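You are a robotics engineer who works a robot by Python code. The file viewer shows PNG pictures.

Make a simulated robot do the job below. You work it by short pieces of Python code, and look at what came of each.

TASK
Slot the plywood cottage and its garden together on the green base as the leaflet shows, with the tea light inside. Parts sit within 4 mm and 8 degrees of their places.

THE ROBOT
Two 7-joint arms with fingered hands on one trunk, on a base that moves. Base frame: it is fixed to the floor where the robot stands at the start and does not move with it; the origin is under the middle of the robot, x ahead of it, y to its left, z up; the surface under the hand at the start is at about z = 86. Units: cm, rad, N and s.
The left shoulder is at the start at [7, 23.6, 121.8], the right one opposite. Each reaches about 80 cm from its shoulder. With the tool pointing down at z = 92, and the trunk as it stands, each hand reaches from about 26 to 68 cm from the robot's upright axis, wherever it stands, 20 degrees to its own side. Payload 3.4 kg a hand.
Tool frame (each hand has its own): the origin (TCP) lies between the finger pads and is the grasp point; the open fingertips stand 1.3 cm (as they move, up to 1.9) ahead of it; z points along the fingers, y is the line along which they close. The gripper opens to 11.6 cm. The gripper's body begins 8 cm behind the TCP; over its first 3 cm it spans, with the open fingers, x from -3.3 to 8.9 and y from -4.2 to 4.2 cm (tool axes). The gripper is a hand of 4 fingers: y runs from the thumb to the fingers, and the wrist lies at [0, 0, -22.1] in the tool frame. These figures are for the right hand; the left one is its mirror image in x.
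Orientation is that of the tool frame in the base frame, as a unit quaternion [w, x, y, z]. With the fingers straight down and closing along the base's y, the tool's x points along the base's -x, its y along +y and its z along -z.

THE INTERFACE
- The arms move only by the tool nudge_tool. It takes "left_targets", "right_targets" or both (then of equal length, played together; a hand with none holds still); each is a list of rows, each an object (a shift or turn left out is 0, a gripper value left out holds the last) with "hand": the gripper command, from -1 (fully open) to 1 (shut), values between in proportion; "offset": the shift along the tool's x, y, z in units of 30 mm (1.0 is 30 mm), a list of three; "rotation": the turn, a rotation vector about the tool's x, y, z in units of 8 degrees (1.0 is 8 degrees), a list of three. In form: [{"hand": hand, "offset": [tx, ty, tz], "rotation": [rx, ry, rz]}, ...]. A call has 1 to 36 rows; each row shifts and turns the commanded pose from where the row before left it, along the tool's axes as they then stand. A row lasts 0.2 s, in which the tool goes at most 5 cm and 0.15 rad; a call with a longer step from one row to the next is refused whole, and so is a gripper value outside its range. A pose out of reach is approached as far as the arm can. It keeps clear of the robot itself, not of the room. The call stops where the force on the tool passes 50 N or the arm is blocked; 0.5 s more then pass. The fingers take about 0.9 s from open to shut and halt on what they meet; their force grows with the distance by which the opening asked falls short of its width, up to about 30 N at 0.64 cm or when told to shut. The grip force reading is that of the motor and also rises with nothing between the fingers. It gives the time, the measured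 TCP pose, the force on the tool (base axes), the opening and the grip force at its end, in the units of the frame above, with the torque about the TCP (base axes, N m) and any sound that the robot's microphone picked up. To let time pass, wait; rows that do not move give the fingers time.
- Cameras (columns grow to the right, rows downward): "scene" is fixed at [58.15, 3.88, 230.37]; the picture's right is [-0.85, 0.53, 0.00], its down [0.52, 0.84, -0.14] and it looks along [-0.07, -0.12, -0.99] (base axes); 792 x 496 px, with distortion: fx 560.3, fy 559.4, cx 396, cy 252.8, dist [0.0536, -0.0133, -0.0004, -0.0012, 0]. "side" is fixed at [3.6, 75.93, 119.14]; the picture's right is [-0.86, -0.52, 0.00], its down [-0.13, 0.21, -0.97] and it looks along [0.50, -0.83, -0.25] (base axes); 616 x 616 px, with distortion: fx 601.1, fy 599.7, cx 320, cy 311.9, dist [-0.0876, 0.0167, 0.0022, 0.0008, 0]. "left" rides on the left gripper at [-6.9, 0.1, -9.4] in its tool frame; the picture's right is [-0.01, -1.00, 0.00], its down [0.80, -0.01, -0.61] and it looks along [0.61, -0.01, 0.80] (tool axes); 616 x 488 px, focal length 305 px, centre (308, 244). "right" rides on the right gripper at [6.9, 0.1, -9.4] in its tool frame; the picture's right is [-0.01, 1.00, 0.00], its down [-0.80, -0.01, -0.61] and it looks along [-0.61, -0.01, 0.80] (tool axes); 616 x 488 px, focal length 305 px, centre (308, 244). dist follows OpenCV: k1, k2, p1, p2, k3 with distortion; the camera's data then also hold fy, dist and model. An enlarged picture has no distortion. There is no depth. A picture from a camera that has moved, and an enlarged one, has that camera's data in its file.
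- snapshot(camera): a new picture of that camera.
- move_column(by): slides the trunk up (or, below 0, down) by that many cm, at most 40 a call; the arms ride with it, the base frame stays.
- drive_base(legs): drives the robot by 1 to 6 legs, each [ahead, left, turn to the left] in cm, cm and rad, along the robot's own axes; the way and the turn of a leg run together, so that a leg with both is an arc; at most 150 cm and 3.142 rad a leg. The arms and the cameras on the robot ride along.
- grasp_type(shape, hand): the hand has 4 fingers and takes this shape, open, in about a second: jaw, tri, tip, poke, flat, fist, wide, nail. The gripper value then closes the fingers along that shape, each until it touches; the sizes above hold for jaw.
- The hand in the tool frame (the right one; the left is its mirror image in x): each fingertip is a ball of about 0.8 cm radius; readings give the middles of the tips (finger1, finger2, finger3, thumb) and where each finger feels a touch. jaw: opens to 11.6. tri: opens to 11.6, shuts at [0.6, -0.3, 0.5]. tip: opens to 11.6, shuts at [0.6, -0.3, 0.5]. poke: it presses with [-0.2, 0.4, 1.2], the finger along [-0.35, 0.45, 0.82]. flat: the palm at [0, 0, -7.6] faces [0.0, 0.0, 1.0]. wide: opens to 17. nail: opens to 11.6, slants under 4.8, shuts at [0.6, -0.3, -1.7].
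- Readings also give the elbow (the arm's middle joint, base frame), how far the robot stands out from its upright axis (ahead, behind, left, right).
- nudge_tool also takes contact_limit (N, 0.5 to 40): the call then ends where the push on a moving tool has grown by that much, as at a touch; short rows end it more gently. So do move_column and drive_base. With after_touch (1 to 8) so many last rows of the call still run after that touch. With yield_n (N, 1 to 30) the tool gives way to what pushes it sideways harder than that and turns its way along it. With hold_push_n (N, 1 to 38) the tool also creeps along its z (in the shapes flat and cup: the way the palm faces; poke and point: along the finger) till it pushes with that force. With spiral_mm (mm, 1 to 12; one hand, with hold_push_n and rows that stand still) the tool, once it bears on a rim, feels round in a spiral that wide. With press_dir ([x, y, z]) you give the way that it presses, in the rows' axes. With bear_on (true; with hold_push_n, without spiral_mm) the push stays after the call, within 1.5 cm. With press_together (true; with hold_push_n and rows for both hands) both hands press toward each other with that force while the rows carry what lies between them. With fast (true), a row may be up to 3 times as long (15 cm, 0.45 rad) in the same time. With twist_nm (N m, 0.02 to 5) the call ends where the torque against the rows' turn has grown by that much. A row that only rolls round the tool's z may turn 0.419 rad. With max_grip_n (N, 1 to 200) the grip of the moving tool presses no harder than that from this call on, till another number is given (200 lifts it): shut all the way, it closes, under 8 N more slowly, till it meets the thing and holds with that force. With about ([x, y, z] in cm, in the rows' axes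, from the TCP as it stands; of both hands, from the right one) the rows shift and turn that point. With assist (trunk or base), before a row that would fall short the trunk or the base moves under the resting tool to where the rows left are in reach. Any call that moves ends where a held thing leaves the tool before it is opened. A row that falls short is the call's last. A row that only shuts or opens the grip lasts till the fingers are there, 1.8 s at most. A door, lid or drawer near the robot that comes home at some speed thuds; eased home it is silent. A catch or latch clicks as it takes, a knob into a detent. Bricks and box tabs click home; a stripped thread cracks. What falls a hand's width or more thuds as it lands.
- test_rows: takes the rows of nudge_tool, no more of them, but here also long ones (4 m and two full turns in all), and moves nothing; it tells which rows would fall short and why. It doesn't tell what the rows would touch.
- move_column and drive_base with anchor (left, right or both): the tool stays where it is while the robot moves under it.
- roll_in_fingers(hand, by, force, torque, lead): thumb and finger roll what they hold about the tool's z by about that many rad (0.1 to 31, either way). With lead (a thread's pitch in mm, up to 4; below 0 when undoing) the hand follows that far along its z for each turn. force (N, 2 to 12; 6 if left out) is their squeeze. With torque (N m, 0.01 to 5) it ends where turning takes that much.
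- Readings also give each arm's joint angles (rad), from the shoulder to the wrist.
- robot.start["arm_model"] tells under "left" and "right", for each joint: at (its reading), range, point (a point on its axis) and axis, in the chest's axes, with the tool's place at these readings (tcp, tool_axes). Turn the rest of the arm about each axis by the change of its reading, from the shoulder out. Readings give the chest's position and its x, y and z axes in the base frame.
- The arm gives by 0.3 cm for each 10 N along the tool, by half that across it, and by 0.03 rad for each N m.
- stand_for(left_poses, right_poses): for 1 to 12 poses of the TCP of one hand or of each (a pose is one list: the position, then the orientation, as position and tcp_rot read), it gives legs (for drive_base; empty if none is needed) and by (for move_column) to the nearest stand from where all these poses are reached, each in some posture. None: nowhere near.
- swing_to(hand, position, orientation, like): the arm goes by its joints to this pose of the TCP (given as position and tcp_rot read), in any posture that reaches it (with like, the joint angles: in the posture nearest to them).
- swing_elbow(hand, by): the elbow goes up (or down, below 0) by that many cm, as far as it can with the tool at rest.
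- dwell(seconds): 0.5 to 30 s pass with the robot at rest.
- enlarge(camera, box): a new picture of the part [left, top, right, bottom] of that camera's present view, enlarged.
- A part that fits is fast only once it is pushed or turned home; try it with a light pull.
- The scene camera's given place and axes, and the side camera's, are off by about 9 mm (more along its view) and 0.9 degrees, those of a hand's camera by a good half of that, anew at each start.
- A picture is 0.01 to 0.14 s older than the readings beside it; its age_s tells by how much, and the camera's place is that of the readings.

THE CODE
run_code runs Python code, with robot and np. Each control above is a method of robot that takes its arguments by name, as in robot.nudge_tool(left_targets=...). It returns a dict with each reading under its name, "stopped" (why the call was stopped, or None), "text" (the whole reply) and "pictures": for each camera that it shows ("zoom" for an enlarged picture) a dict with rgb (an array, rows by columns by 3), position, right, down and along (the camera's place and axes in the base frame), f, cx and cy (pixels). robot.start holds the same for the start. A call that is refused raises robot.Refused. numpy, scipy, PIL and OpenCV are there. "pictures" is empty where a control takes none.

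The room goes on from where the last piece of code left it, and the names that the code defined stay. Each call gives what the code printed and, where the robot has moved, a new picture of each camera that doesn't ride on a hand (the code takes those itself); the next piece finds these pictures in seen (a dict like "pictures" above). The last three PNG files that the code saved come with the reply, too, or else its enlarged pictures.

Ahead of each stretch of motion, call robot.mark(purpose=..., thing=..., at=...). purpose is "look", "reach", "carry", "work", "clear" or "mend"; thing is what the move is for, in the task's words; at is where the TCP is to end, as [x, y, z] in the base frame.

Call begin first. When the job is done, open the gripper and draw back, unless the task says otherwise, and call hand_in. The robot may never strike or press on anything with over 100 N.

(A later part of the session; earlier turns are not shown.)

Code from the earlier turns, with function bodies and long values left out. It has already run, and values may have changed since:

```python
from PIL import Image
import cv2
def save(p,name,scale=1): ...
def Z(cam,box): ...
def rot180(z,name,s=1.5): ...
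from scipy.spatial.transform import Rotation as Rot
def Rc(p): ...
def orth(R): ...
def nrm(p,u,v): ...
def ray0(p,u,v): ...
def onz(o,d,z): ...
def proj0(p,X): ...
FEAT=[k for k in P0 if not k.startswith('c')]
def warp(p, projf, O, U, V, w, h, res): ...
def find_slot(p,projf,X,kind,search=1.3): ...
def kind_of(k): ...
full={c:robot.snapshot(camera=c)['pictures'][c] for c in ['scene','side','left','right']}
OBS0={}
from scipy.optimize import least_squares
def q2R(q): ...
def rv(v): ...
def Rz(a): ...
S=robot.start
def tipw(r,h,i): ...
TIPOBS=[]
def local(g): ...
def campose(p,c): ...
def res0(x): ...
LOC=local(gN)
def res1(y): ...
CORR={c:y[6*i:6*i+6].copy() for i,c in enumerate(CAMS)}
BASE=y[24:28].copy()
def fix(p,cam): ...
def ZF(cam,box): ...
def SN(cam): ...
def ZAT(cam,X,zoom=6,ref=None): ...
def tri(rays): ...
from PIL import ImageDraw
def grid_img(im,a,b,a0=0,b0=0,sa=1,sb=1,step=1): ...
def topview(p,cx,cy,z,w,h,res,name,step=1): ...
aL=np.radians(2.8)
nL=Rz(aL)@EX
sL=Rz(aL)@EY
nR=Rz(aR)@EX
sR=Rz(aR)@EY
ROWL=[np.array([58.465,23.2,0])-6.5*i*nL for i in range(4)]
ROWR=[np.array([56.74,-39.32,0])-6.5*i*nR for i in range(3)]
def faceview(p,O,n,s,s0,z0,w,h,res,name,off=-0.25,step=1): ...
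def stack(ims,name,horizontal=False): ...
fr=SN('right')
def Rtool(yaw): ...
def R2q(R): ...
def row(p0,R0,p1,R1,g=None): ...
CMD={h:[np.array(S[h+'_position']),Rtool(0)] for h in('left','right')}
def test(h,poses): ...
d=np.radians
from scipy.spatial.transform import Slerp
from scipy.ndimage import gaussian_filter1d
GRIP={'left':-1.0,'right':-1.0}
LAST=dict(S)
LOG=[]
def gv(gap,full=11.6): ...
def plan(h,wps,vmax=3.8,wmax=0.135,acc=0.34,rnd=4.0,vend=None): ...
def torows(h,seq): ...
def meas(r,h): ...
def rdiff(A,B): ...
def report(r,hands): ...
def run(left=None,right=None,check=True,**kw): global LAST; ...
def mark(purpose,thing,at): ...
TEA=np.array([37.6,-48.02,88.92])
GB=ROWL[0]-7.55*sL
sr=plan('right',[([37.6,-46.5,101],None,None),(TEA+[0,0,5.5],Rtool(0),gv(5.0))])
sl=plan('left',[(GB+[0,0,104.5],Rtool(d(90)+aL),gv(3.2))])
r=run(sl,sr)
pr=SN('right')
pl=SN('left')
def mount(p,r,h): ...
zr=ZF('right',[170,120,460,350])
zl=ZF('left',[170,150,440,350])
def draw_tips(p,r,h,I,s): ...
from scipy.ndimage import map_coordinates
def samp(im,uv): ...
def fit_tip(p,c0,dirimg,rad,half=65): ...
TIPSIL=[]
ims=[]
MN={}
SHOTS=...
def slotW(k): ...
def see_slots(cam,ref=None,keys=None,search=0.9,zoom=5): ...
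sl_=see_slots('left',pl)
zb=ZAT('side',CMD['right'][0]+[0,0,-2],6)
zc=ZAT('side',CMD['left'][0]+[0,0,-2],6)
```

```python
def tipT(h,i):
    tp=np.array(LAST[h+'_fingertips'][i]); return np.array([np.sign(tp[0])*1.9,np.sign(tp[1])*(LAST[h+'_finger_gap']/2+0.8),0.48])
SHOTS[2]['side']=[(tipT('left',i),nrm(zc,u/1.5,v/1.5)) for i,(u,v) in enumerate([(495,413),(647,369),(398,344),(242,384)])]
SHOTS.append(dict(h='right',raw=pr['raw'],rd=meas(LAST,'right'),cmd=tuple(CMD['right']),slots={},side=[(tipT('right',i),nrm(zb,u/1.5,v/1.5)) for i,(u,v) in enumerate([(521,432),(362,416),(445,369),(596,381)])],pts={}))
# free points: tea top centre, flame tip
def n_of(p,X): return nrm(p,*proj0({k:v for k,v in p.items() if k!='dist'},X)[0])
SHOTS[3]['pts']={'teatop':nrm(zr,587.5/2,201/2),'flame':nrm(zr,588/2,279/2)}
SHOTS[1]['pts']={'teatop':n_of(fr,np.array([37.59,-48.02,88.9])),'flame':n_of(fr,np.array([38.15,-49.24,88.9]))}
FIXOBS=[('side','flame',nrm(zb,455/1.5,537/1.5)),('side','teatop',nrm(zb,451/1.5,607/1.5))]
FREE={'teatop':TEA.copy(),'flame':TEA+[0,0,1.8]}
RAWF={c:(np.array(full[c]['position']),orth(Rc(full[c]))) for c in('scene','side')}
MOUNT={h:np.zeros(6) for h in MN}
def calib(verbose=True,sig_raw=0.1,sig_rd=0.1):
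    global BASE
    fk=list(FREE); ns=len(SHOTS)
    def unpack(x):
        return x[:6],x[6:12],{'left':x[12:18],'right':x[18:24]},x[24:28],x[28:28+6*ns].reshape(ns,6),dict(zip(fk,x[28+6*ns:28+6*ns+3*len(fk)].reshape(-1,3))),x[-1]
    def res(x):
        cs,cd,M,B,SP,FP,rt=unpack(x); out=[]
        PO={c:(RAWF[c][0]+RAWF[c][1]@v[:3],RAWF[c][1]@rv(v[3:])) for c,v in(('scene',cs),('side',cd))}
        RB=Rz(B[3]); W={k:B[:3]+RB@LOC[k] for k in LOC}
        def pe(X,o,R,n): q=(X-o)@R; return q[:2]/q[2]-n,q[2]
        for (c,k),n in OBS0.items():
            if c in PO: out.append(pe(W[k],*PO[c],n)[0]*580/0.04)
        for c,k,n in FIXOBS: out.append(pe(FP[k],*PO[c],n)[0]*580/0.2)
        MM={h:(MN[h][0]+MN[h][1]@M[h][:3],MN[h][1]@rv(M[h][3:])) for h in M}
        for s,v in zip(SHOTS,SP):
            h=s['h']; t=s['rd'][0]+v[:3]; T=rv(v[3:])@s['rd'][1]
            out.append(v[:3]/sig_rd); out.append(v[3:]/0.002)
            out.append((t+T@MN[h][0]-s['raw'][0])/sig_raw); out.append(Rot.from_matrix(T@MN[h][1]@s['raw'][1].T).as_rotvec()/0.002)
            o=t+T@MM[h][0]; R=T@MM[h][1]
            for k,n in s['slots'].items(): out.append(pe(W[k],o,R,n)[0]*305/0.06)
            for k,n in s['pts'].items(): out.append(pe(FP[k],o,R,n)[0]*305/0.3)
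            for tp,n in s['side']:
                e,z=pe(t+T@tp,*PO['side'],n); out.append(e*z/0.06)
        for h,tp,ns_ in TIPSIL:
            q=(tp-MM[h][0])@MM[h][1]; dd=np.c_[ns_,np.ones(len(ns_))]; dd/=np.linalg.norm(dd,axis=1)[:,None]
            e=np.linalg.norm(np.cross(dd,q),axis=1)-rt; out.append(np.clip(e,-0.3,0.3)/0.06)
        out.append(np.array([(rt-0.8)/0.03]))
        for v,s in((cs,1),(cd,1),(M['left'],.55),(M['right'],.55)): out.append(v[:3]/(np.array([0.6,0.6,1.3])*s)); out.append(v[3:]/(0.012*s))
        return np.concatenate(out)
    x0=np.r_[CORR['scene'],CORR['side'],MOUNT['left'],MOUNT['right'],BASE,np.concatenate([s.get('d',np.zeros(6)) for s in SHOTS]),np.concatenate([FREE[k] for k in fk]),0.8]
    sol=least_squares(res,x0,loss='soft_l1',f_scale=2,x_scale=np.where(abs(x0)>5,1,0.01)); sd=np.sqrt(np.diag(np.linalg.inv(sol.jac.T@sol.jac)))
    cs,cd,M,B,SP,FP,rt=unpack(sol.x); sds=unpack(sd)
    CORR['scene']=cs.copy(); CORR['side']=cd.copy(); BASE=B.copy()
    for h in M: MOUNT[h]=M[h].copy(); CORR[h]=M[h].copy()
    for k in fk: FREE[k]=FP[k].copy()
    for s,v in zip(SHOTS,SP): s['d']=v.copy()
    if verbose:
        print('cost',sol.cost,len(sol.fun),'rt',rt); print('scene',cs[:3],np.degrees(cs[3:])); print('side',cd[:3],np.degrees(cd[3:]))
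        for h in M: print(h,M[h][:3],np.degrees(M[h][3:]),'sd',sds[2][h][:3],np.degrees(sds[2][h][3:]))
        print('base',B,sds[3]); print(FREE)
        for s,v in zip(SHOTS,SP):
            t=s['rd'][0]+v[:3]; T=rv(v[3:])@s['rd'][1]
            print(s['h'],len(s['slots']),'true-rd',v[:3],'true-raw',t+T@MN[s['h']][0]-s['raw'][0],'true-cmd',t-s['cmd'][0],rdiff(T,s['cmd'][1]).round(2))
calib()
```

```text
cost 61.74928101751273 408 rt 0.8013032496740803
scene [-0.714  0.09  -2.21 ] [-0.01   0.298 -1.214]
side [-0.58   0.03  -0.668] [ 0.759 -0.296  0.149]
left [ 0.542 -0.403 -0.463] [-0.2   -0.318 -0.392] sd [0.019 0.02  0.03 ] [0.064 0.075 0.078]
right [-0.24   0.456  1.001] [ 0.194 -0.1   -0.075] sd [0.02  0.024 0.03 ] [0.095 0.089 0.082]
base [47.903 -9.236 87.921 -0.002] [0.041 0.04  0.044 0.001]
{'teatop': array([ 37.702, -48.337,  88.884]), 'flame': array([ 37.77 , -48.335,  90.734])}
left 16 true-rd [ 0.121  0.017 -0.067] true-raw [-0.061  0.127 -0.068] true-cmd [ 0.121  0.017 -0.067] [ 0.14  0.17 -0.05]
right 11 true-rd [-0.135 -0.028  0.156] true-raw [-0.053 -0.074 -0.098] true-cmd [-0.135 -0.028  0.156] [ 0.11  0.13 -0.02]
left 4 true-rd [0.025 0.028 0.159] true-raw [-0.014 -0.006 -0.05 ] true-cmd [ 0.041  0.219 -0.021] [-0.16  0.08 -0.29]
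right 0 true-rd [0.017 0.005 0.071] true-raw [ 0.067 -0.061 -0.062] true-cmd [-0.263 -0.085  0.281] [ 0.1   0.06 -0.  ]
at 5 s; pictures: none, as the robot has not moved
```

```python
old=np.array([47.702,-8.939,87.875]); dyaw=BASE[3]+0.001
ROWL=[(BASE[:3]+Rz(dyaw)@(o-old))*[1,1,0] for o in ROWL]; ROWR=[(BASE[:3]+Rz(dyaw)@(o-old))*[1,1,0] for o in ROWR]
def MM(h): return MN[h][0]+MN[h][1]@MOUNT[h][:3],MN[h][1]@rv(MOUNT[h][3:])
def est(h,r=None,p=None):
    """tool pose from reading and camera record"""
    r=r or LAST; p=p or SN(h); t,T=meas(r,h); o,R=p['raw']; T2=R@MN[h][1].T; T=orth(T+T2)
    return (t+(o-T@MN[h][0]))/2,T
for s in SHOTS[2:]:
    CMD[s['h']][0]=s['rd'][0]+s['d'][:3]
def hold(h,n,g=None):
    return [(CMD[h][0].copy(),CMD[h][1].copy(),GRIP[h] if g is None else g)]*n
TEA=np.array([37.72,-48.33,88.88])
mark('reach','tea light',[37.72,-48.33,88.93])
s=plan('right',[([37.72,-48.33,92],None,None),([37.72,-48.33,88.93],Rtool(0),gv(3.6))],vmax=2)
s+= [(s[-1][0],s[-1][1],1.0)]
r=run(right=s,max_grip_n=8); print(r['right_fingertips'])
save(SN('right'),'a.png',1.6); save(ZAT('side',TEA,6),'b.png',1.5)
```

```text
right t=8.0 pos [ 37.74 -48.18  88.92] meas-cmd [ 0.02  0.15 -0.01] rot [0.11 0.11 0.  ] F [-0.2, -0.1, -0.5] T [0.02, 0.0, 0.01] gap 1.51 gf 8.0
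   > right_touch: [[1.4, 1.09, 0.36], [-1.54, 0.89, 0.39], [-1.41, -1.08, 0.36], [1.61, -1.0, 0.33]]
   > right joints allow a turn about the tool's z of: [1.222, -4.712]
[[1.97, 1.34, 0.37], [-1.86, 0.95, 0.32], [-1.88, -1.49, 0.41], [1.95, -1.19, 0.31]]
at 8 s; pictures: scene, side, a.png, b.png
```

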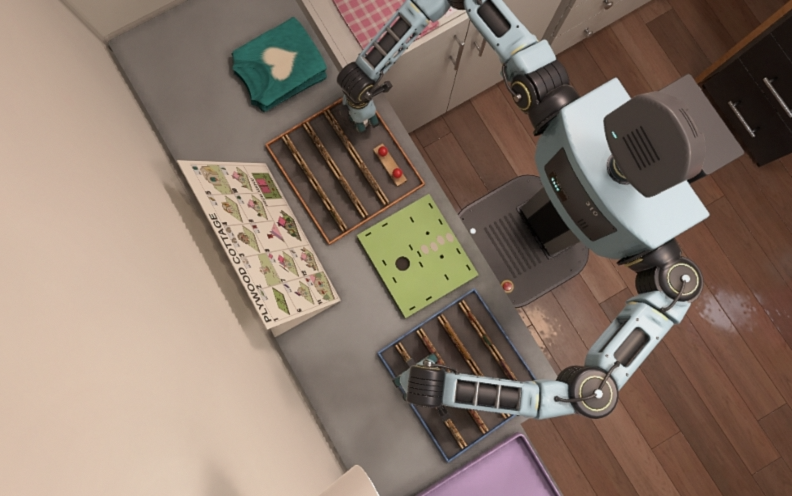

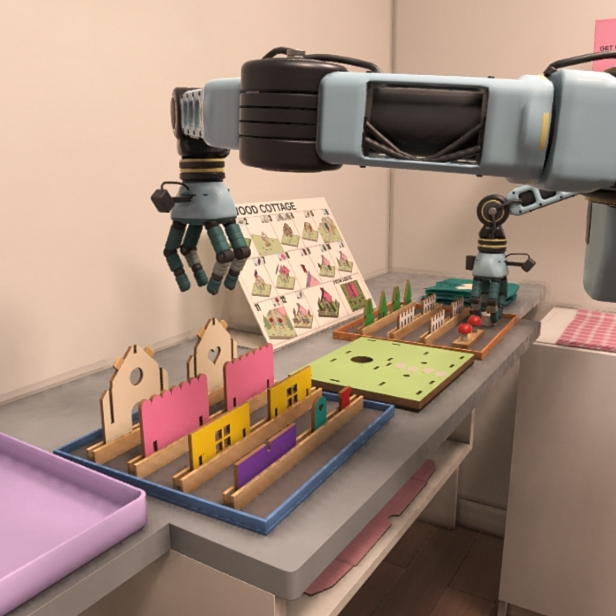

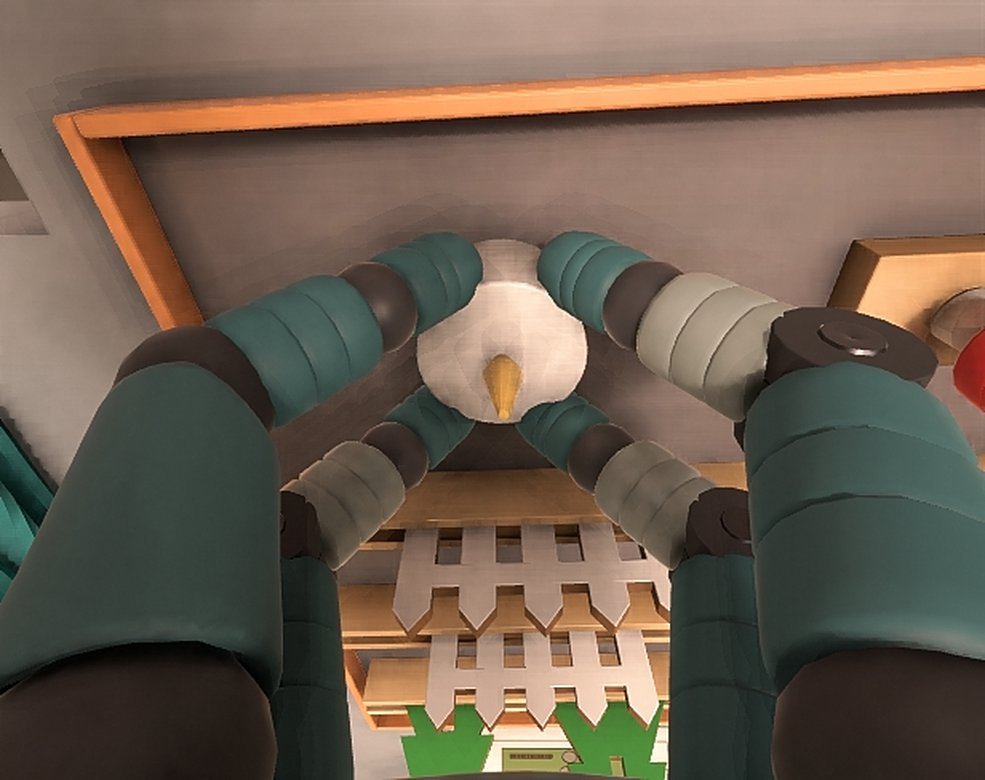

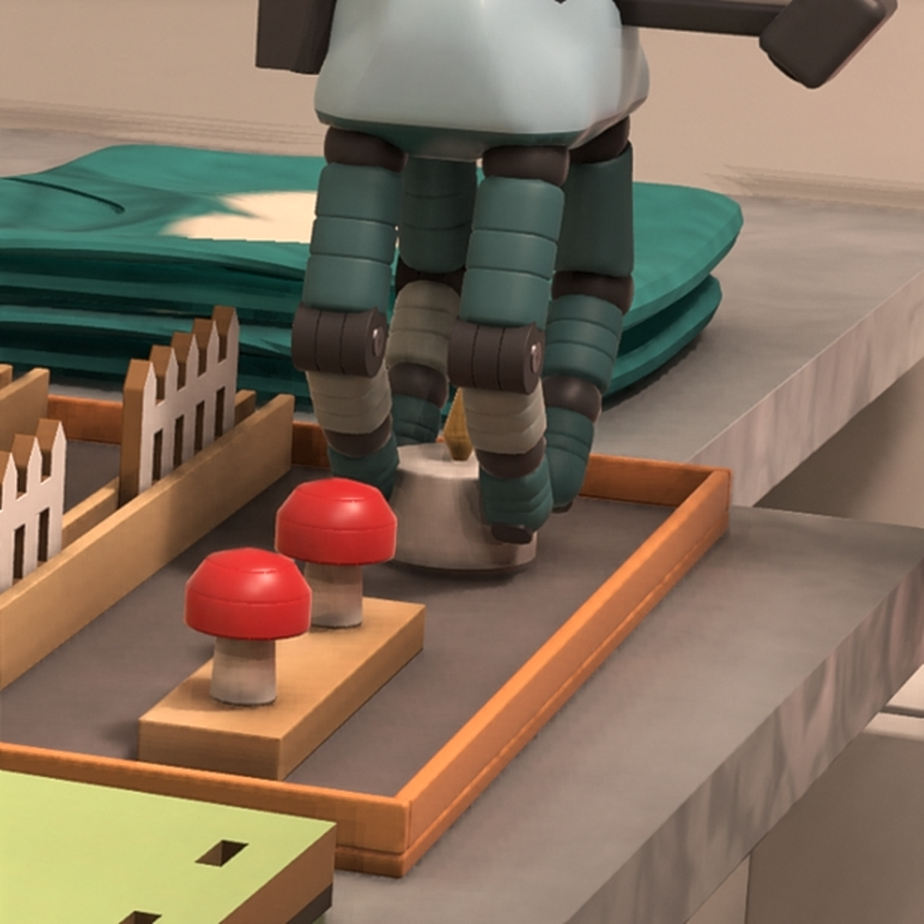

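```python
H=slotW('tea'); print(H)
mark('carry','tea light',H+[0,0,1.3])
s=plan('right',[([37.72,-48.33,98],None,None),(H+[0,0,10.5],None,None),(H+[0,0,3.4],Rtool(0),None)])
r=run(right=s); print(r['right_fingertips'], r['right_joint angles'])
pr=SN('right'); save(pr,'a.png',1.6); save(ZAT('side',H+[0,0,2],6),'b.png',1.5); save(ZF('right',[220,100,400,280]),'c.png',2)
```

```text
[47.903 -9.236 87.921]
right t=13.0 pos [47.73 -8.98 91.4 ] meas-cmd [-0.173  0.256  0.079] rot [0.11 0.11 0.  ] F [0.6, 0.3, 0.8] T [-0.01, 0.02, 0.02] gap 1.5 gf 8.1
   > right_touch: [[1.37, 1.1, 0.41], [-1.5, 0.71, 0.29], [-1.35, -1.1, 0.43], [1.56, -0.99, 0.35]]
   > right joints allow a turn about the tool's z of: [0.524, -5.585]
[[1.97, 1.34, 0.37], [-1.86, 0.95, 0.32], [-1.96, -1.34, 0.37], [1.95, -1.31, 0.33]] [1.089, 0.485, -1.215, 1.637, -1.988, 1.702, 2.618]
at 13 s; pictures: scene, side, a.png, b.png, c.png
```

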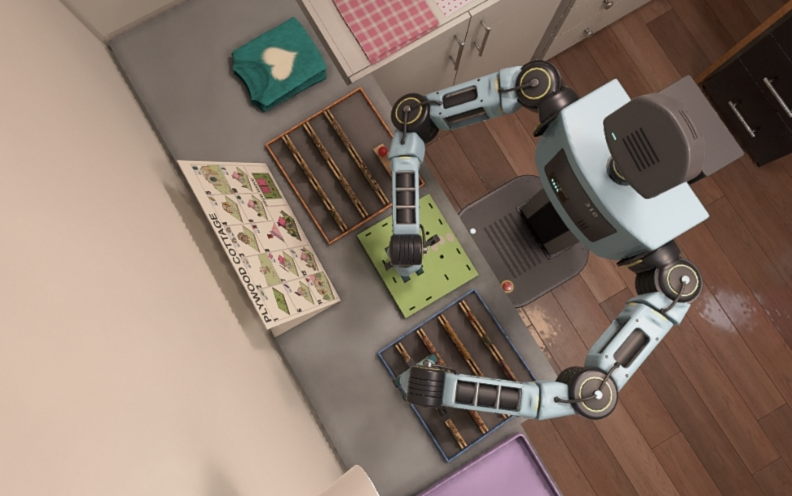

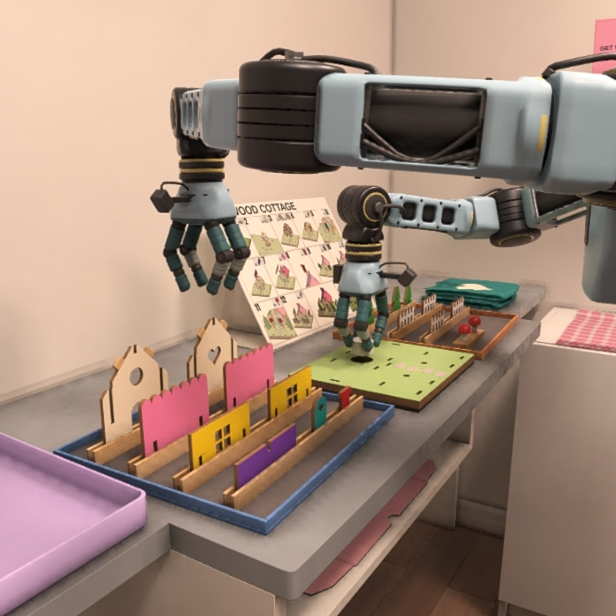

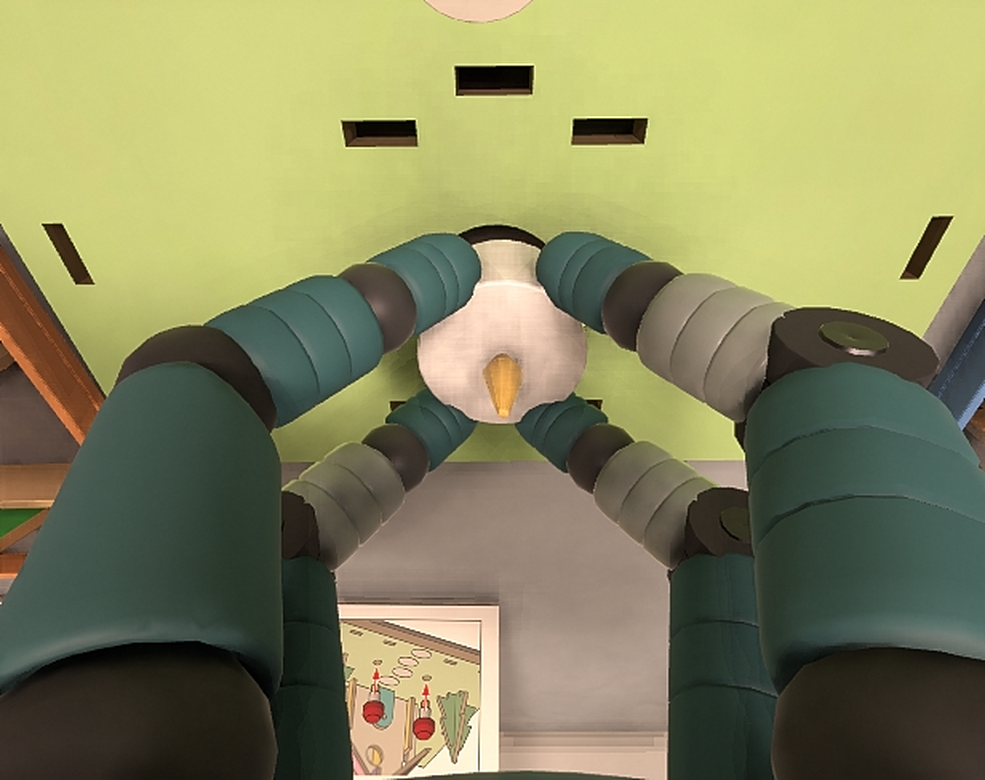

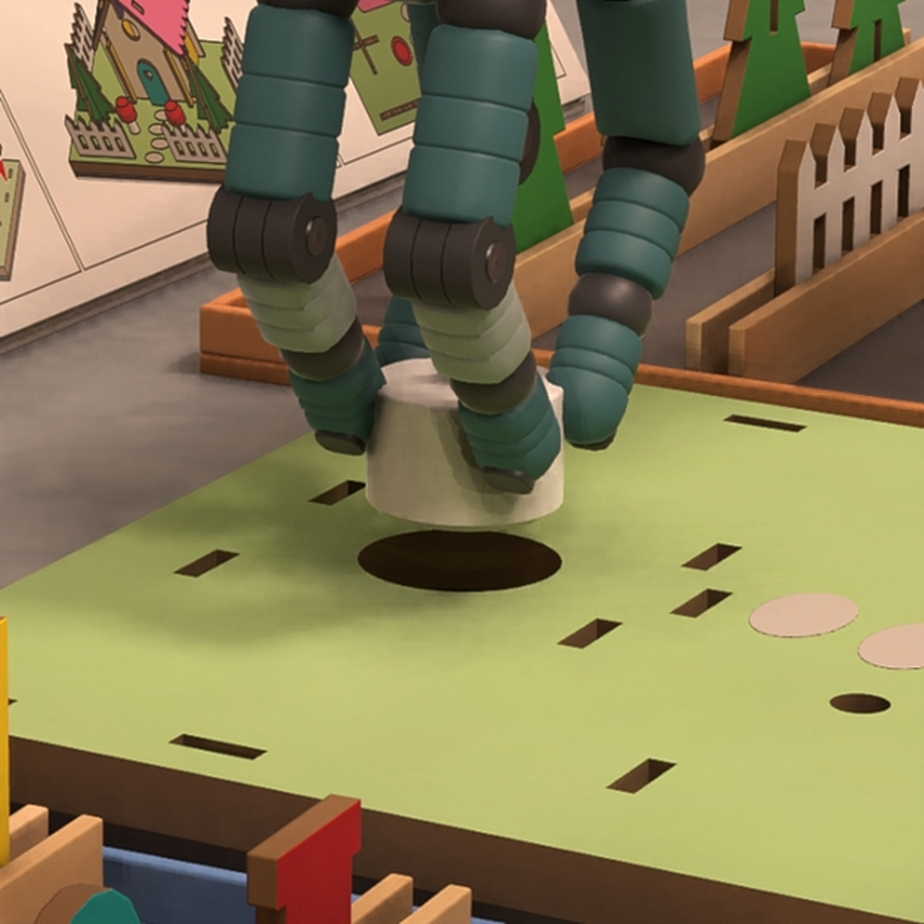

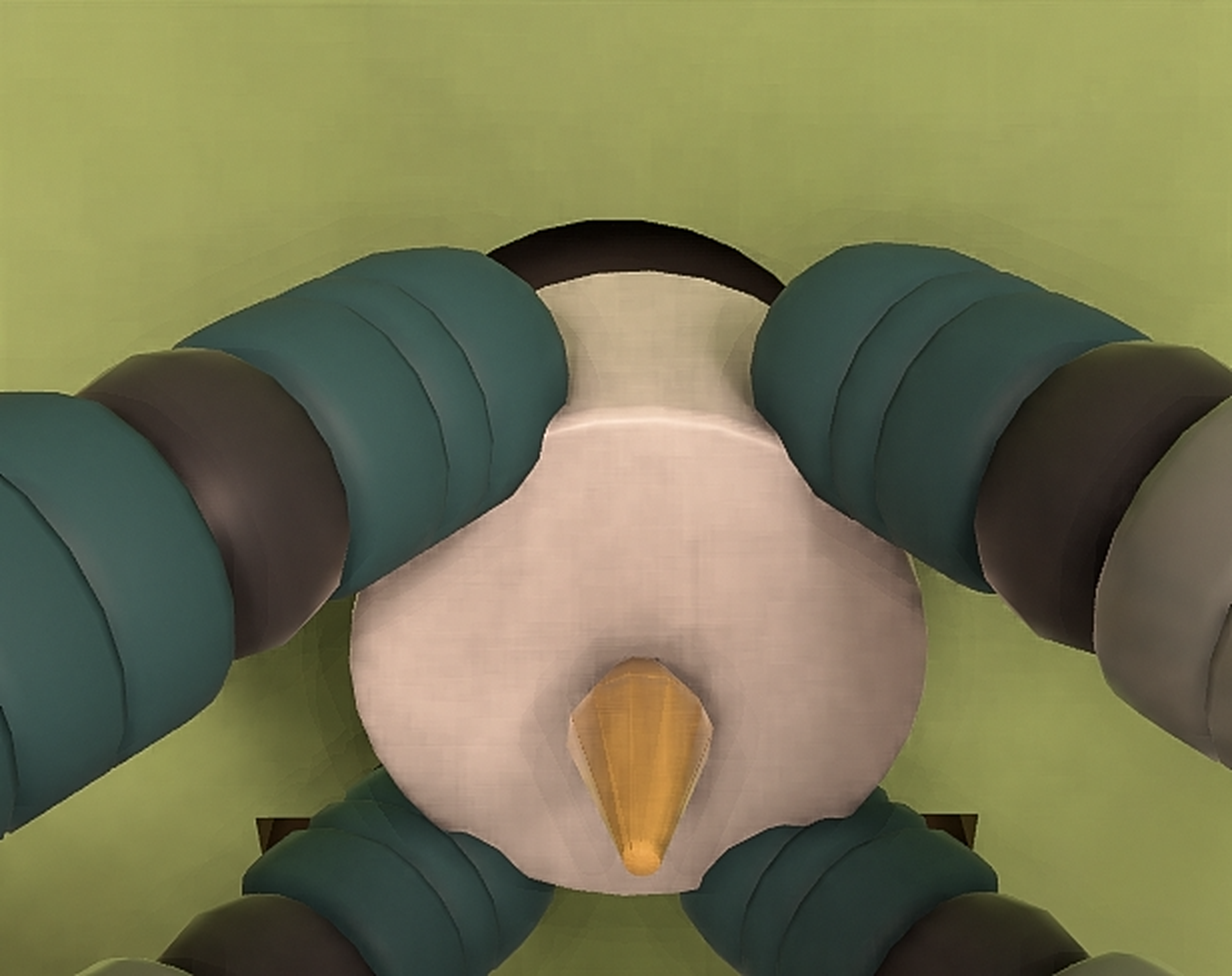

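```python
from scipy.ndimage import distance_transform_edt
def locate(h,ref=None,add=True,verbose=True,slots=None):
    """true hand-camera pose from base slots (+prior); sets CAMNOW"""
    f=ref or SN(h); t0,T0=est(h,LAST,f); m,Mr=MM(h)
    f=dict(f); f['position']=t0+T0@m; f['right'],f['down'],f['along']=(T0@Mr).T
    CAMNOW[h]=(LAST['clock'],f['position'],Rc(f))
    sl=see_slots(h,f) if slots is None else slots
    def res(v):
        t=t0+v[:3]; T=rv(v[3:])@T0; o=t+T@m; R=T@Mr; out=[v[:3]/0.08,v[3:]/0.0016]
        for k,n in sl.items(): q=(slotW(k)-o)@R; out.append((q[:2]/q[2]-n)*305/0.08)
        return np.concatenate(out)
    s=least_squares(res,np.zeros(6),loss='soft_l1',f_scale=2,x_scale=[1,1,1,.02,.02,.02]); v=s.x
    t=t0+v[:3]; T=rv(v[3:])@T0; CAMNOW[h]=(LAST['clock'],t+T@m,T@Mr); TRUE[h]=(t,T)
    if verbose: print(h,'located with',list(sl),'cost %.1f'%s.cost,'tcp',t,'vs est',v[:3],'vs cmd',t-CMD[h][0],rdiff(T,CMD[h][1]).round(2))
    if add and len(sl)>=4: SHOTS.append(dict(h=h,raw=f['raw'],rd=meas(LAST,h),cmd=(CMD[h][0].copy(),CMD[h][1].copy()),slots=sl,side=[],pts={}))
    return t,T
CAMNOW={}; TRUE={}
def fix(p,cam):
    p=dict(p); p['cam']=cam; p['raw']=(np.array(p['position'],float),orth(Rc(p)))
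    if cam in CAMNOW and CAMNOW[cam][0]==LAST['clock']: o,R=CAMNOW[cam][1:]
    else: o,R=campose(p,CORR[cam])
    p['position']=o; p['right'],p['down'],p['along']=R.T
    return p
class Plate:
    def __init__(s,outer,holes=(),skip=None,step=0.22):
        s.polys=[np.array(outer,float)]+[np.array(h,float) for h in holes]
        lo=s.polys[0].min(0)-0.5; hi=s.polys[0].max(0)+0.5; s.lo=lo; res=100
        m=np.zeros((int((hi[1]-lo[1])*res),int((hi[0]-lo[0])*res)),np.uint8)
        for i,P in enumerate(s.polys): cv2.fillPoly(m,[np.round(((P-lo)*res-0.5)*16).astype(np.int32)],int(i==0),shift=4)
        s.sd=(distance_transform_edt(m)-distance_transform_edt(1-m))/res
        pts=[];tan=[];s.segs=[]
        for P in s.polys:
            for i in range(len(P)):
                a,b,c=P[i],P[(i+1)%len(P)],P[i-1]; L=np.linalg.norm(b-a); e=(b-a)/L
                for x in(-.25,.25): s.segs.append(([x,*a],[x,*b]))
                if skip and skip((a+b)/2): continue
                n=max(1,int(L/step))
                for u in (np.arange(n)+.5)/n:
                    for x in(-.25,.25): pts.append([x,*(a+u*(b-a))]); tan.append([0,*e])
                e0=(a-c)/np.linalg.norm(a-c)
                if e0@e<0.8 and not(skip and skip((a+c)/2)):
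                    s.segs.append(([-.25,*a],[.25,*a]))
                    for x in(-.1,.1): pts.append([x,*a]); tan.append([1,0,0])
        s.pts=np.array(pts); s.tan=np.array(tan,float); s.c=np.r_[0,(lo+hi)/2]; s.rad=np.linalg.norm(hi-lo)/2
    def inside(s,P,mg=0.02):
        ij=((P[...,1:]-s.lo)*100).astype(int); ok=(abs(P[...,0])<0.25-mg)&(ij[...,0]>=0)&(ij[...,1]>=0)&(ij[...,0]<s.sd.shape[1])&(ij[...,1]<s.sd.shape[0])
        out=np.zeros(P.shape[:-1],bool); out[ok]=s.sd[ij[ok][:,1],ij[ok][:,0]]>mg; return out
class Lathe:
    def __init__(s,prof,rims):
        s.prof=np.array(prof,float); s.rims=rims; a=np.linspace(0,2*np.pi,48,endpoint=False); pts=[];tan=[];s.segs=[]
        for r,z in rims:
            P=np.c_[r*np.cos(a),r*np.sin(a),np.full_like(a,z)]; pts+=list(P); tan+=list(np.c_[-np.sin(a),np.cos(a),0*a]); s.segs+=list(zip(P,np.roll(P,1,0)))
        s.pts=np.array(pts); s.tan=np.array(tan); s.c=np.array([0,0,s.prof[:,1].mean()]); s.rad=3
    def inside(s,P,mg=0.02):
        r=np.interp(P[...,2],s.prof[:,1],s.prof[:,0],left=0,right=0); return (np.hypot(P[...,0],P[...,1])<r-mg)&(P[...,2]>s.prof[0,1]+mg)&(P[...,2]<s.prof[-1,1]-mg)
TM=np.r_[np.arange(0.03,1,0.03),np.arange(1,26,0.12)]
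def finger_caps(h):
    t,T=TRUE[h] if h in TRUE and h in CAMNOW and CAMNOW[h][0]==LAST['clock'] else meas(LAST,h); caps=[]
    for i,tp in enumerate(LAST[h+'_fingertips']):
        tp=np.array(tp); sx=[1,-1,-1,1][i]*(1 if h=='right' else -1); sy=[1,1,-1,-1][i]; b=np.array([sx*1.9,sy*2.9,-7.8])
        dd=tp-b; L=np.linalg.norm(dd); o=np.array([0,sy,0.]); o=o-dd*(o@dd)/L**2; o/=np.linalg.norm(o); k=(tp+b)/2+o*np.sqrt(max(0,4.95**2-L*L/4))
        caps+=[(t+T@b,t+T@k,1.25),(t+T@k,t+T@(k+(tp-k)*0.6),1.15),(t+T@k,t+T@tp,0.92)]
    caps+=[(t+T@np.array([0,0,-11.]),t+T@np.array([0,0,-23.]),4.4)]
    return caps
def ray_caps(P,o,caps):
    hit=np.zeros(len(P),bool); D=o-P; L=np.linalg.norm(D,axis=1); D=D/L[:,None]
    for a,b,r in caps:
        for u in np.linspace(0,1,12):
            c=a+u*(b-a); w=c-P; s=np.clip((w*D).sum(1),0,L); hit|=np.linalg.norm(w-s[:,None]*D,axis=1)<r
    return hit
POSE={}; MODEL={}
def rail_hit(Q):
    hit=np.zeros(Q.shape[:-1],bool); low=Q[...,2]<88.52
    if low.any():
        q=Q[low]; hh=np.zeros(len(q),bool)
        for rows,n,s in((ROWL,nL,sL),(ROWR,nR,sR)):
            for O in rows:
                a=abs((q-O)@n); hh|=(a>0.27)&(a<0.72)&(abs((q-O)@s)<15)
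        l=(q-BASE[:3])@Rz(BASE[3]); hh|=(l[:,2]<-0.0)&(l[:,0]>-15.5)&(l[:,0]<6.5)&(abs(l[:,1])<12.5)
        hit[low]=hh
    return hit
def visible(name,pose,P,o,caps):
    D=o-P; L=np.linalg.norm(D,axis=1); D=D/L[:,None]; Q=P[:,None]+D[:,None]*TM[None,:,None]; ok=TM[None]<L[:,None]
    hit=(MODEL[name].inside((Q-pose[0])@pose[1])&ok).any(1)|(rail_hit(Q)&ok).any(1)
    for k,(t,R) in POSE.items():
        if k==name: continue
        c=t+R@MODEL[k].c; w=c-P; s=np.clip((w*D).sum(1),0,L); near=(np.linalg.norm(w-s[:,None]*D,axis=1)<MODEL[k].rad)&~hit
        if near.any():
            idx=np.where(near)[0]; tm=np.clip(s[idx,None]+np.arange(-MODEL[k].rad,MODEL[k].rad,0.1)[None],0.03,L[idx,None]); q=P[idx,None]+D[idx,None]*tm[...,None]
            hit[idx]|=MODEL[k].inside((q-t)@R,0.0).any(1)
    return ~(hit|ray_caps(P,o,caps))
def gradimg(p,sig=1.0):
    if 'G' not in p:
        f=np.sqrt(p['rgb'].astype(np.float32)/255+0.02)*255; f=cv2.GaussianBlur(f,(0,0),sig)
        p['G']=(cv2.Sobel(f,cv2.CV_32F,1,0,ksize=3)/8,cv2.Sobel(f,cv2.CV_32F,0,1,ksize=3)/8)
    return p['G']
def gsamp(p,uv,n):
    gx,gy=gradimg(p); u=(uv[...,0]-.5).astype(np.float32); v=(uv[...,1]-.5).astype(np.float32)
    a=cv2.remap(gx,u,v,cv2.INTER_LINEAR); b=cv2.remap(gy,u,v,cv2.INTER_LINEAR)
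    return np.linalg.norm(a*n[:,None,0,None]+b*n[:,None,1,None],axis=-1)
def fit(name,pics,pose=None,sig=(0.3,0.3,0.3,0.05,0.05,0.05),ranges=(0.25,0.15,0.08,0.05),coarse=0.3,verbose=True,store=True):
    m=MODEL[name]; t0,R0=pose or POSE[name]; c0=t0+R0@m.c; sig=np.array(sig,float)
    def ps(v): R=R0@rv(v[3:]); return c0+R0@v[:3]-R@m.c,R
    caps=finger_caps('left')+finger_caps('right'); v=np.zeros(6)
    def prep(v):
        t,R=ps(v); P=t+m.pts@R.T; Tn=m.tan@R.T; out=[]
        for p in pics:
            Hh,W=p['rgb'].shape[:2]; uv=proj0(p,P); dz=(P-p['position'])@p['along']; e=proj0(p,P+Tn*0.01)-uv; ln=np.linalg.norm(e,axis=1); ppc=p['f']/dz
            ok=(dz>1)&(uv[:,0]>6)&(uv[:,0]<W-6)&(uv[:,1]>6)&(uv[:,1]<Hh-6)&(ln>0.0025*ppc)
            idx=np.where(ok)[0]
            if len(idx): idx=idx[visible(name,(t,R),P[idx],p['position'],caps)]
            e=e[idx]/ln[idx,None]; out.append((p,idx,uv[idx],np.c_[-e[:,1],e[:,0]],ppc[idx]))
        return [o for o in out if len(o[1])]
    if coarse:
        pr_=prep(v); ax=[np.arange(-min(coarse,3*s),min(coarse,3*s)+1e-6,0.04) if s>0.03 else np.zeros(1) for s in sig[:3]]
        g=np.stack(np.meshgrid(*ax,indexing='ij'),-1).reshape(-1,3); sc=np.zeros(len(g)); t,R=ps(v)
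        for p,idx,uv,n,ppc in pr_:
            P=t+m.pts[idx]@R.T; J=np.stack([((proj0(p,P+R0[:,i]*0.01)-uv)*n).sum(1)*100 for i in range(3)],1)
            o=np.arange(-1.8*coarse,1.8*coarse,0.01); G=gsamp(p,uv[:,None]+n[:,None]*(o[None]*ppc[:,None])[...,None],n); G=gaussian_filter1d(np.minimum(G,8),2,axis=1)
            k=np.clip(np.round(((J/ppc[:,None])@g.T-o[0])/0.01).astype(int),0,len(o)-1); sc+=np.take_along_axis(G,k,1).mean(0)*np.sqrt(len(idx))
        v[:3]=g[np.argmax(sc)]; ranges=[r for r in ranges if r<=0.15]
    for rg in list(ranges)+[ranges[-1]]:
        obs=[]
        for p,idx,uv,n,ppc in prep(v):
            o=np.linspace(-rg,rg,41); G=gsamp(p,uv[:,None]+n[:,None]*(o[None]*ppc[:,None])[...,None],n)
            pk=np.zeros_like(G,bool); pk[:,1:-1]=(G[:,1:-1]>=G[:,:-2])&(G[:,1:-1]>G[:,2:])&(G[:,1:-1]>1.6)
            k=np.argmax(pk*np.minimum(G,12)*np.exp(-(o/rg)**2),1); good=pk[np.arange(len(k)),k]
            q=uv+n*(o[k]*ppc)[:,None]; s_={'scene':0.035,'side':0.025}.get(p['cam'],0.02)*max(1,np.sqrt(good.sum()/25))
            obs.append((p,idx[good],q[good],n[good],ppc[good],s_,len(idx)))
        def res(v):
            t,R=ps(v); out=[v/sig]
            for p,idx,q,n,ppc,s_,_ in obs:
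                if len(idx): e=((proj0(p,t+m.pts[idx]@R.T)-q)*n).sum(1)/ppc; out.append(e/np.sqrt(1+abs(e)/(rg*0.25))/s_)
            return np.concatenate(out)
        so=least_squares(res,v,x_scale=[1,1,1,.2,.2,.2]); v=so.x
    t,R=ps(v); sd=np.sqrt(np.diag(np.linalg.inv(so.jac.T@so.jac)))
    if verbose:
        info=' '.join('%s %d/%d %.2fmm'%(p['cam'],len(idx),nn,10*np.median(abs(((proj0(p,t+m.pts[idx]@R.T)-q)*n).sum(1)/ppc)) if len(idx) else 0) for p,idx,q,n,ppc,s_,nn in obs)
        print(name,'pos',t,'moved',v[:3],np.degrees(v[3:]).round(2),'sd',sd[:3],np.degrees(sd[3:]).round(2),'|',info)
    if store: POSE[name]=(t,R)
    return t,R
def overlay(p,items,s=1.5,crop=None):
    I=Image.fromarray(p['rgb']); I=I.resize((int(I.width*s),int(I.height*s)),Image.LANCZOS); D=ImageDraw.Draw(I); caps=finger_caps('left')+finger_caps('right')
    for it in items:
        name,(t,R),col=(it,POSE[it],(0,255,255)) if isinstance(it,str) else it
        m=MODEL[name]; P=t+m.pts@R.T; ok=((P-p['position'])@p['along']>1); ok[ok]=visible(name,(t,R),P[ok],p['position'],caps)
        for u,v in proj0(p,P[ok])*s: D.rectangle([u-1,v-1,u+0.5,v+0.5],fill=col)
    return I.crop(crop) if crop else I
MODEL['tea']=Lathe([(1.85,0),(1.85,2.2)],[(1.85,0),(1.85,2.2)])
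t,T=locate('right'); calib()
t,T=locate('right',add=False)
pics=[ZAT('right',t,2.6),ZAT('side',t,6),ZAT('left',t,6)]
POSE['tea']=(t-[0,0,2.25],np.eye(3))
fit('tea',pics[:2],sig=(.3,.3,.3,.05,.05,1e-4))
print(slotW('tea'), POSE['tea'][1][:,2])
stack([overlay(p,['tea'],1.2) for p in pics[:2]],'a.png',True)
```

```text
right located with ['door', 'gfR', 'gfL', 'sRf', 'sLf'] cost 6.9 tcp [47.798 -9.074 91.39 ] vs est [ 0.096 -0.083 -0.061] vs cmd [-0.105  0.162  0.069] [ 0.14  0.15 -0.04]
cost 72.36163507001999 430 rt 0.8020329824645576
scene [-0.693  0.093 -2.222] [-0.011  0.3   -1.225]
side [-0.553  0.025 -0.699] [ 0.759 -0.307  0.147]
left [ 0.541 -0.404 -0.464] [-0.199 -0.315 -0.402] sd [0.019 0.02  0.03 ] [0.064 0.075 0.078]
right [-0.243  0.455  1.01 ] [ 0.19  -0.087 -0.058] sd [0.016 0.022 0.029] [0.088 0.068 0.07 ]
base [47.882 -9.217 87.934 -0.001] [0.037 0.036 0.039 0.001]
{'teatop': array([ 37.692, -48.322,  88.893]), 'flame': array([ 37.759, -48.321,  90.743])}
left 16 true-rd [ 0.098  0.036 -0.055] true-raw [-0.083  0.147 -0.056] true-cmd [ 0.098  0.036 -0.055] [ 0.14  0.18 -0.05]
right 11 true-rd [-0.156 -0.013  0.174] true-raw [-0.074 -0.058 -0.079] true-cmd [-0.156 -0.013  0.174] [ 0.1   0.14 -0.  ]
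left 4 true-rd [0.003 0.046 0.169] true-raw [-0.035  0.012 -0.04 ] true-cmd [ 0.019  0.237 -0.011] [-0.16  0.09 -0.29]
right 0 true-rd [0.005 0.018 0.08 ] true-raw [ 0.055 -0.048 -0.053] true-cmd [-0.275 -0.072  0.29 ] [ 0.1   0.06 -0.  ]
right 5 true-rd [ 0.042 -0.074  0.01 ] true-raw [ 0.097 -0.051 -0.092] true-cmd [-0.131  0.181  0.089] [ 0.12  0.15 -0.02]
right located with ['door', 'gfR', 'gfL', 'sRf', 'sLf'] cost 3.6 tcp [47.777 -9.049 91.41 ] vs est [ 0.074 -0.058 -0.041] vs cmd [-0.126  0.187  0.089] [ 0.09  0.17 -0.01]
tea pos [47.736 -9.035 89.228] moved [-0.044 -0.012  0.068] [ 1.32 -0.15 -0.  ] sd [0.01  0.012 0.013] [0.65 0.37 0.01] | right 27/28 0.06mm side 33/34 0.12mm
[47.882 -9.217 87.934] [-0.003 -0.023  1.   ]
at 13 s; pictures: a.png
```

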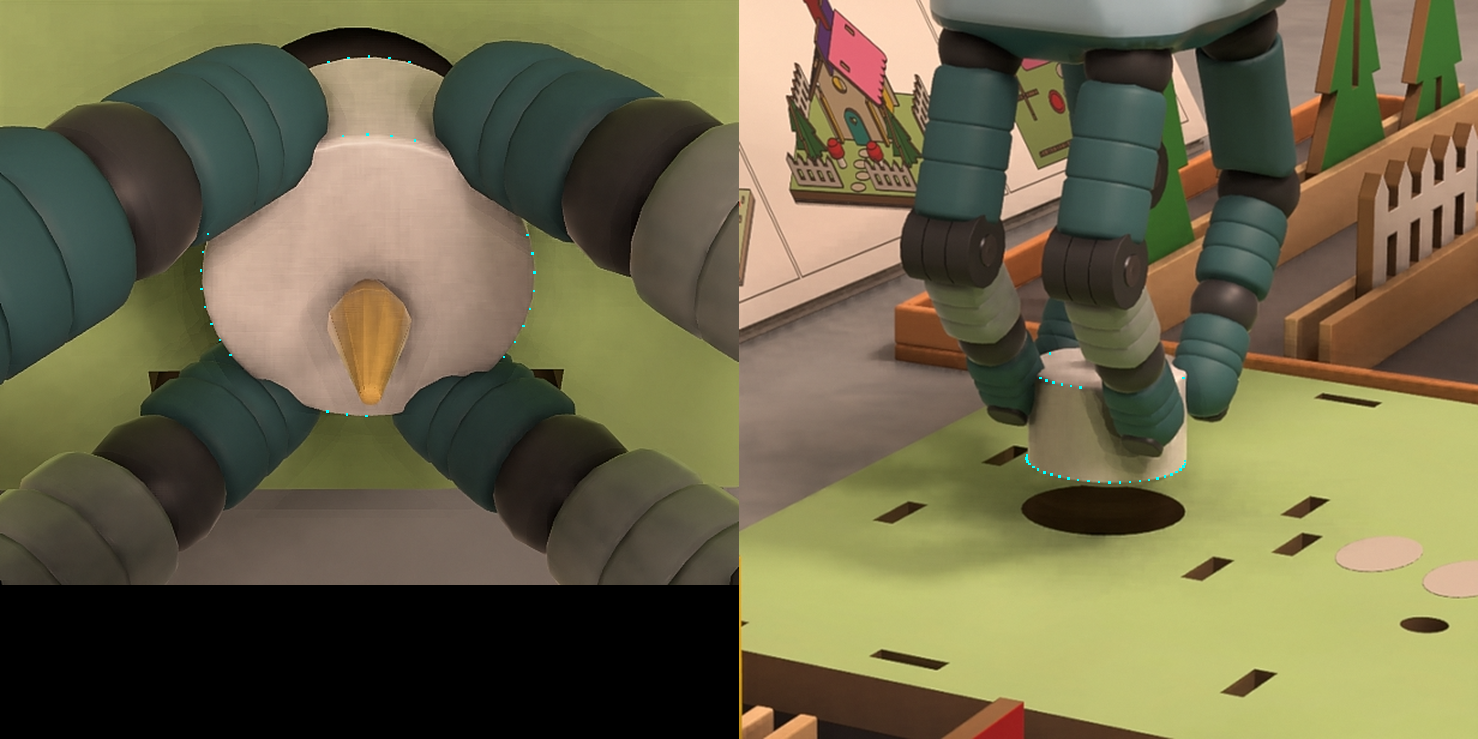

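```python
def sync(h):
    t,T=TRUE[h] if h in CAMNOW and CAMNOW[h][0]==LAST['clock'] else est(h)
    CMD[h][0]=t.copy()
def line(h,pts,g=None,R=None):
    return [(np.array(p,float),CMD[h][1] if R is None else R,GRIP[h] if g is None else g) for p in pts]
sync('right'); c=CMD['right'][0].copy(); e=slotW('tea')-POSE['tea'][0]; e[2]=0; print(e)
inhand=(TRUE['right'][1].T@(POSE['tea'][0]-TRUE['right'][0]),TRUE['right'][1].T@POSE['tea'][1])
mark('carry','tea light',c+e-[0,0,2.1])
s=line('right',[c+e*0.7-[0,0,.3],c+e-[0,0,.6]]+[c+e-[0,0,z] for z in(0.9,1.15,1.4,1.65,1.9,2.1)])
r=run(right=s,contact_limit=3)
t,T=locate('right')
pics=[ZAT('right',t,2.6),ZAT('side',t,6)]
POSE['tea']=(t+T@inhand[0],T@inhand[1]); fit('tea',pics,sig=(.3,.3,.3,.03,.03,1e-4),coarse=0)
stack([overlay(p,['tea'],1.2) for p in pics[:2]],'a.png',True)
```

```text
[ 0.146 -0.181  0.   ]
right t=14.9 pos [48.   -9.44 89.96] meas-cmd [ 0.077 -0.21   0.65 ] rot [0.11 0.11 0.  ] F [0.4, 0.7, -0.4] T [0.0, -0.03, 0.01] gap 1.5 gf 7.8
STOPPED: stopped in row 7 (right hand): the force on the tool changed by as much as was asked; the commanded pose now lies on the row's line, as far along as the tool got
   > right_touch: [[1.39, 1.09, 0.39], [-1.46, 0.92, 0.4], [-1.39, -1.16, 0.41], [1.62, -1.01, 0.23]]
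   > right joints allow a turn about the tool's z of: [0.698, -5.585]
   > stopped in row 7 (right hand): the force on the tool changed by as much as was asked; the commanded pose now lies on the row's line, as far along as the tool got
right located with ['door', 'gfR', 'gfL', 'sRf'] cost 4.2 tcp [48.069 -9.287 90.169] vs est [0.08  0.049 0.077] vs cmd [ 0.146 -0.057  0.859] [ 0.15  0.17 -0.  ]
tea pos [48.031 -9.268 87.991] moved [-0.001  0.01   0.004] [-0.32 -0.12  0.  ] sd [0.011 0.011 0.014] [0.63 0.41 0.01] | right 27/27 0.06mm side 30/34 0.24mm
at 15 s; pictures: scene, side, a.png
```

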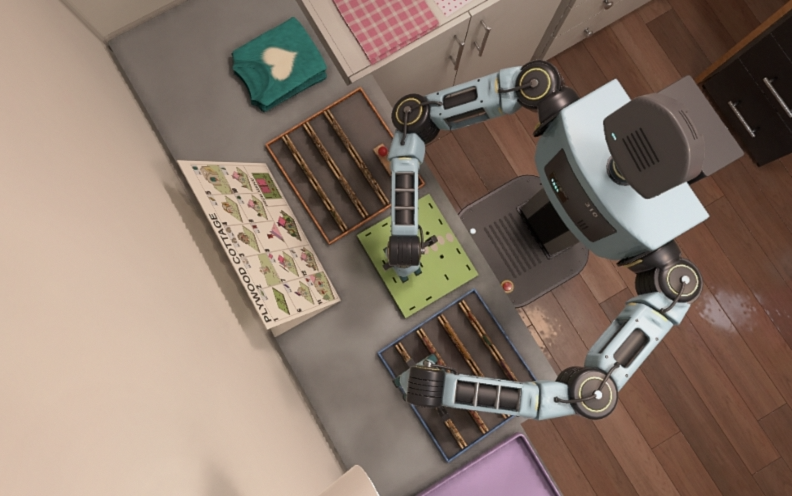

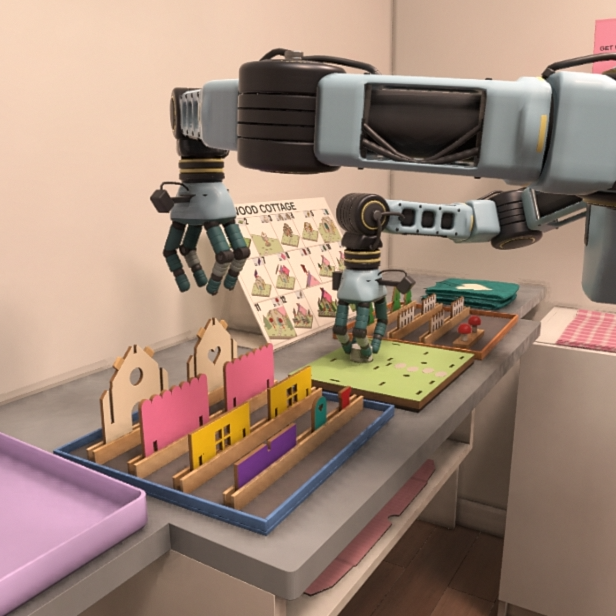

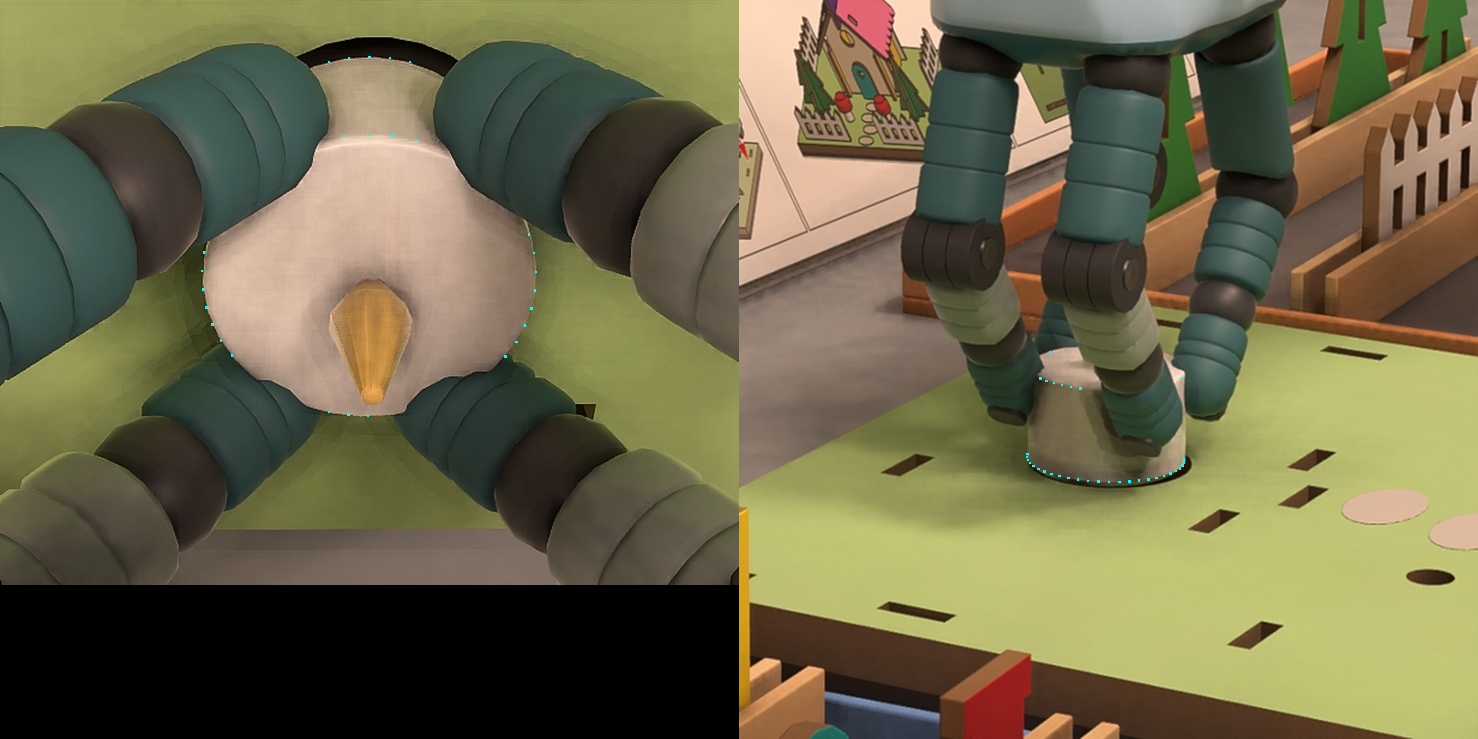

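```python
sync('right'); c=CMD['right'][0].copy(); e=slotW('tea')-POSE['tea'][0]; e[2]=0; print(e)
mark('carry','tea light',c+e-[0,0,0.95])
s=line('right',[c+e*0.5,c+e]+[c+e]*4)
r=run(right=s,hold_push_n=2.5)
t,T=locate('right')
pics=[ZAT('right',t,2.6),ZAT('side',t,6)]
POSE['tea']=(t+T@inhand[0],T@inhand[1]); fit('tea',pics,sig=(.3,.3,.3,.03,.03,1e-4),coarse=0)
stack([overlay(p,['tea'],1.2) for p in pics[:2]],'a.png',True)
```

```text
[-0.149  0.051  0.   ]
right t=16.6 pos [47.83 -9.07 89.56] meas-cmd [-0.091  0.166 -0.609] rot [0.11 0.11 0.  ] F [0.0, 0.0, -0.3] T [-0.03, 0.0, -0.02] gap 1.5 gf 8.5
   > left_mean force: [-0.15, -0.02, -0.04]
   > right_mean force: [-0.04, -0.04, 0.03]
   > right_touch: [[1.44, 1.15, 0.43], [-1.43, 0.88, 0.37], [-1.38, -1.04, 0.42], [1.59, -1.06, 0.29]]
   > right joints allow a turn about the tool's z of: [0.698, -5.585]
right located with ['door', 'gfR', 'gfL'] cost 3.1 tcp [47.943 -9.196 89.648] vs est [ 0.064 -0.095  0.041] vs cmd [ 0.022  0.04  -0.521] [0.1  0.14 0.01]
tea pos [47.888 -9.166 87.481] moved [-0.01   0.014  0.014] [0.11 0.31 0.  ] sd [0.027 0.013 0.026] [0.74 0.63 0.01] | right 22/22 0.07mm side 7/8 0.05mm
at 17 s; pictures: scene, side, a.png
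```

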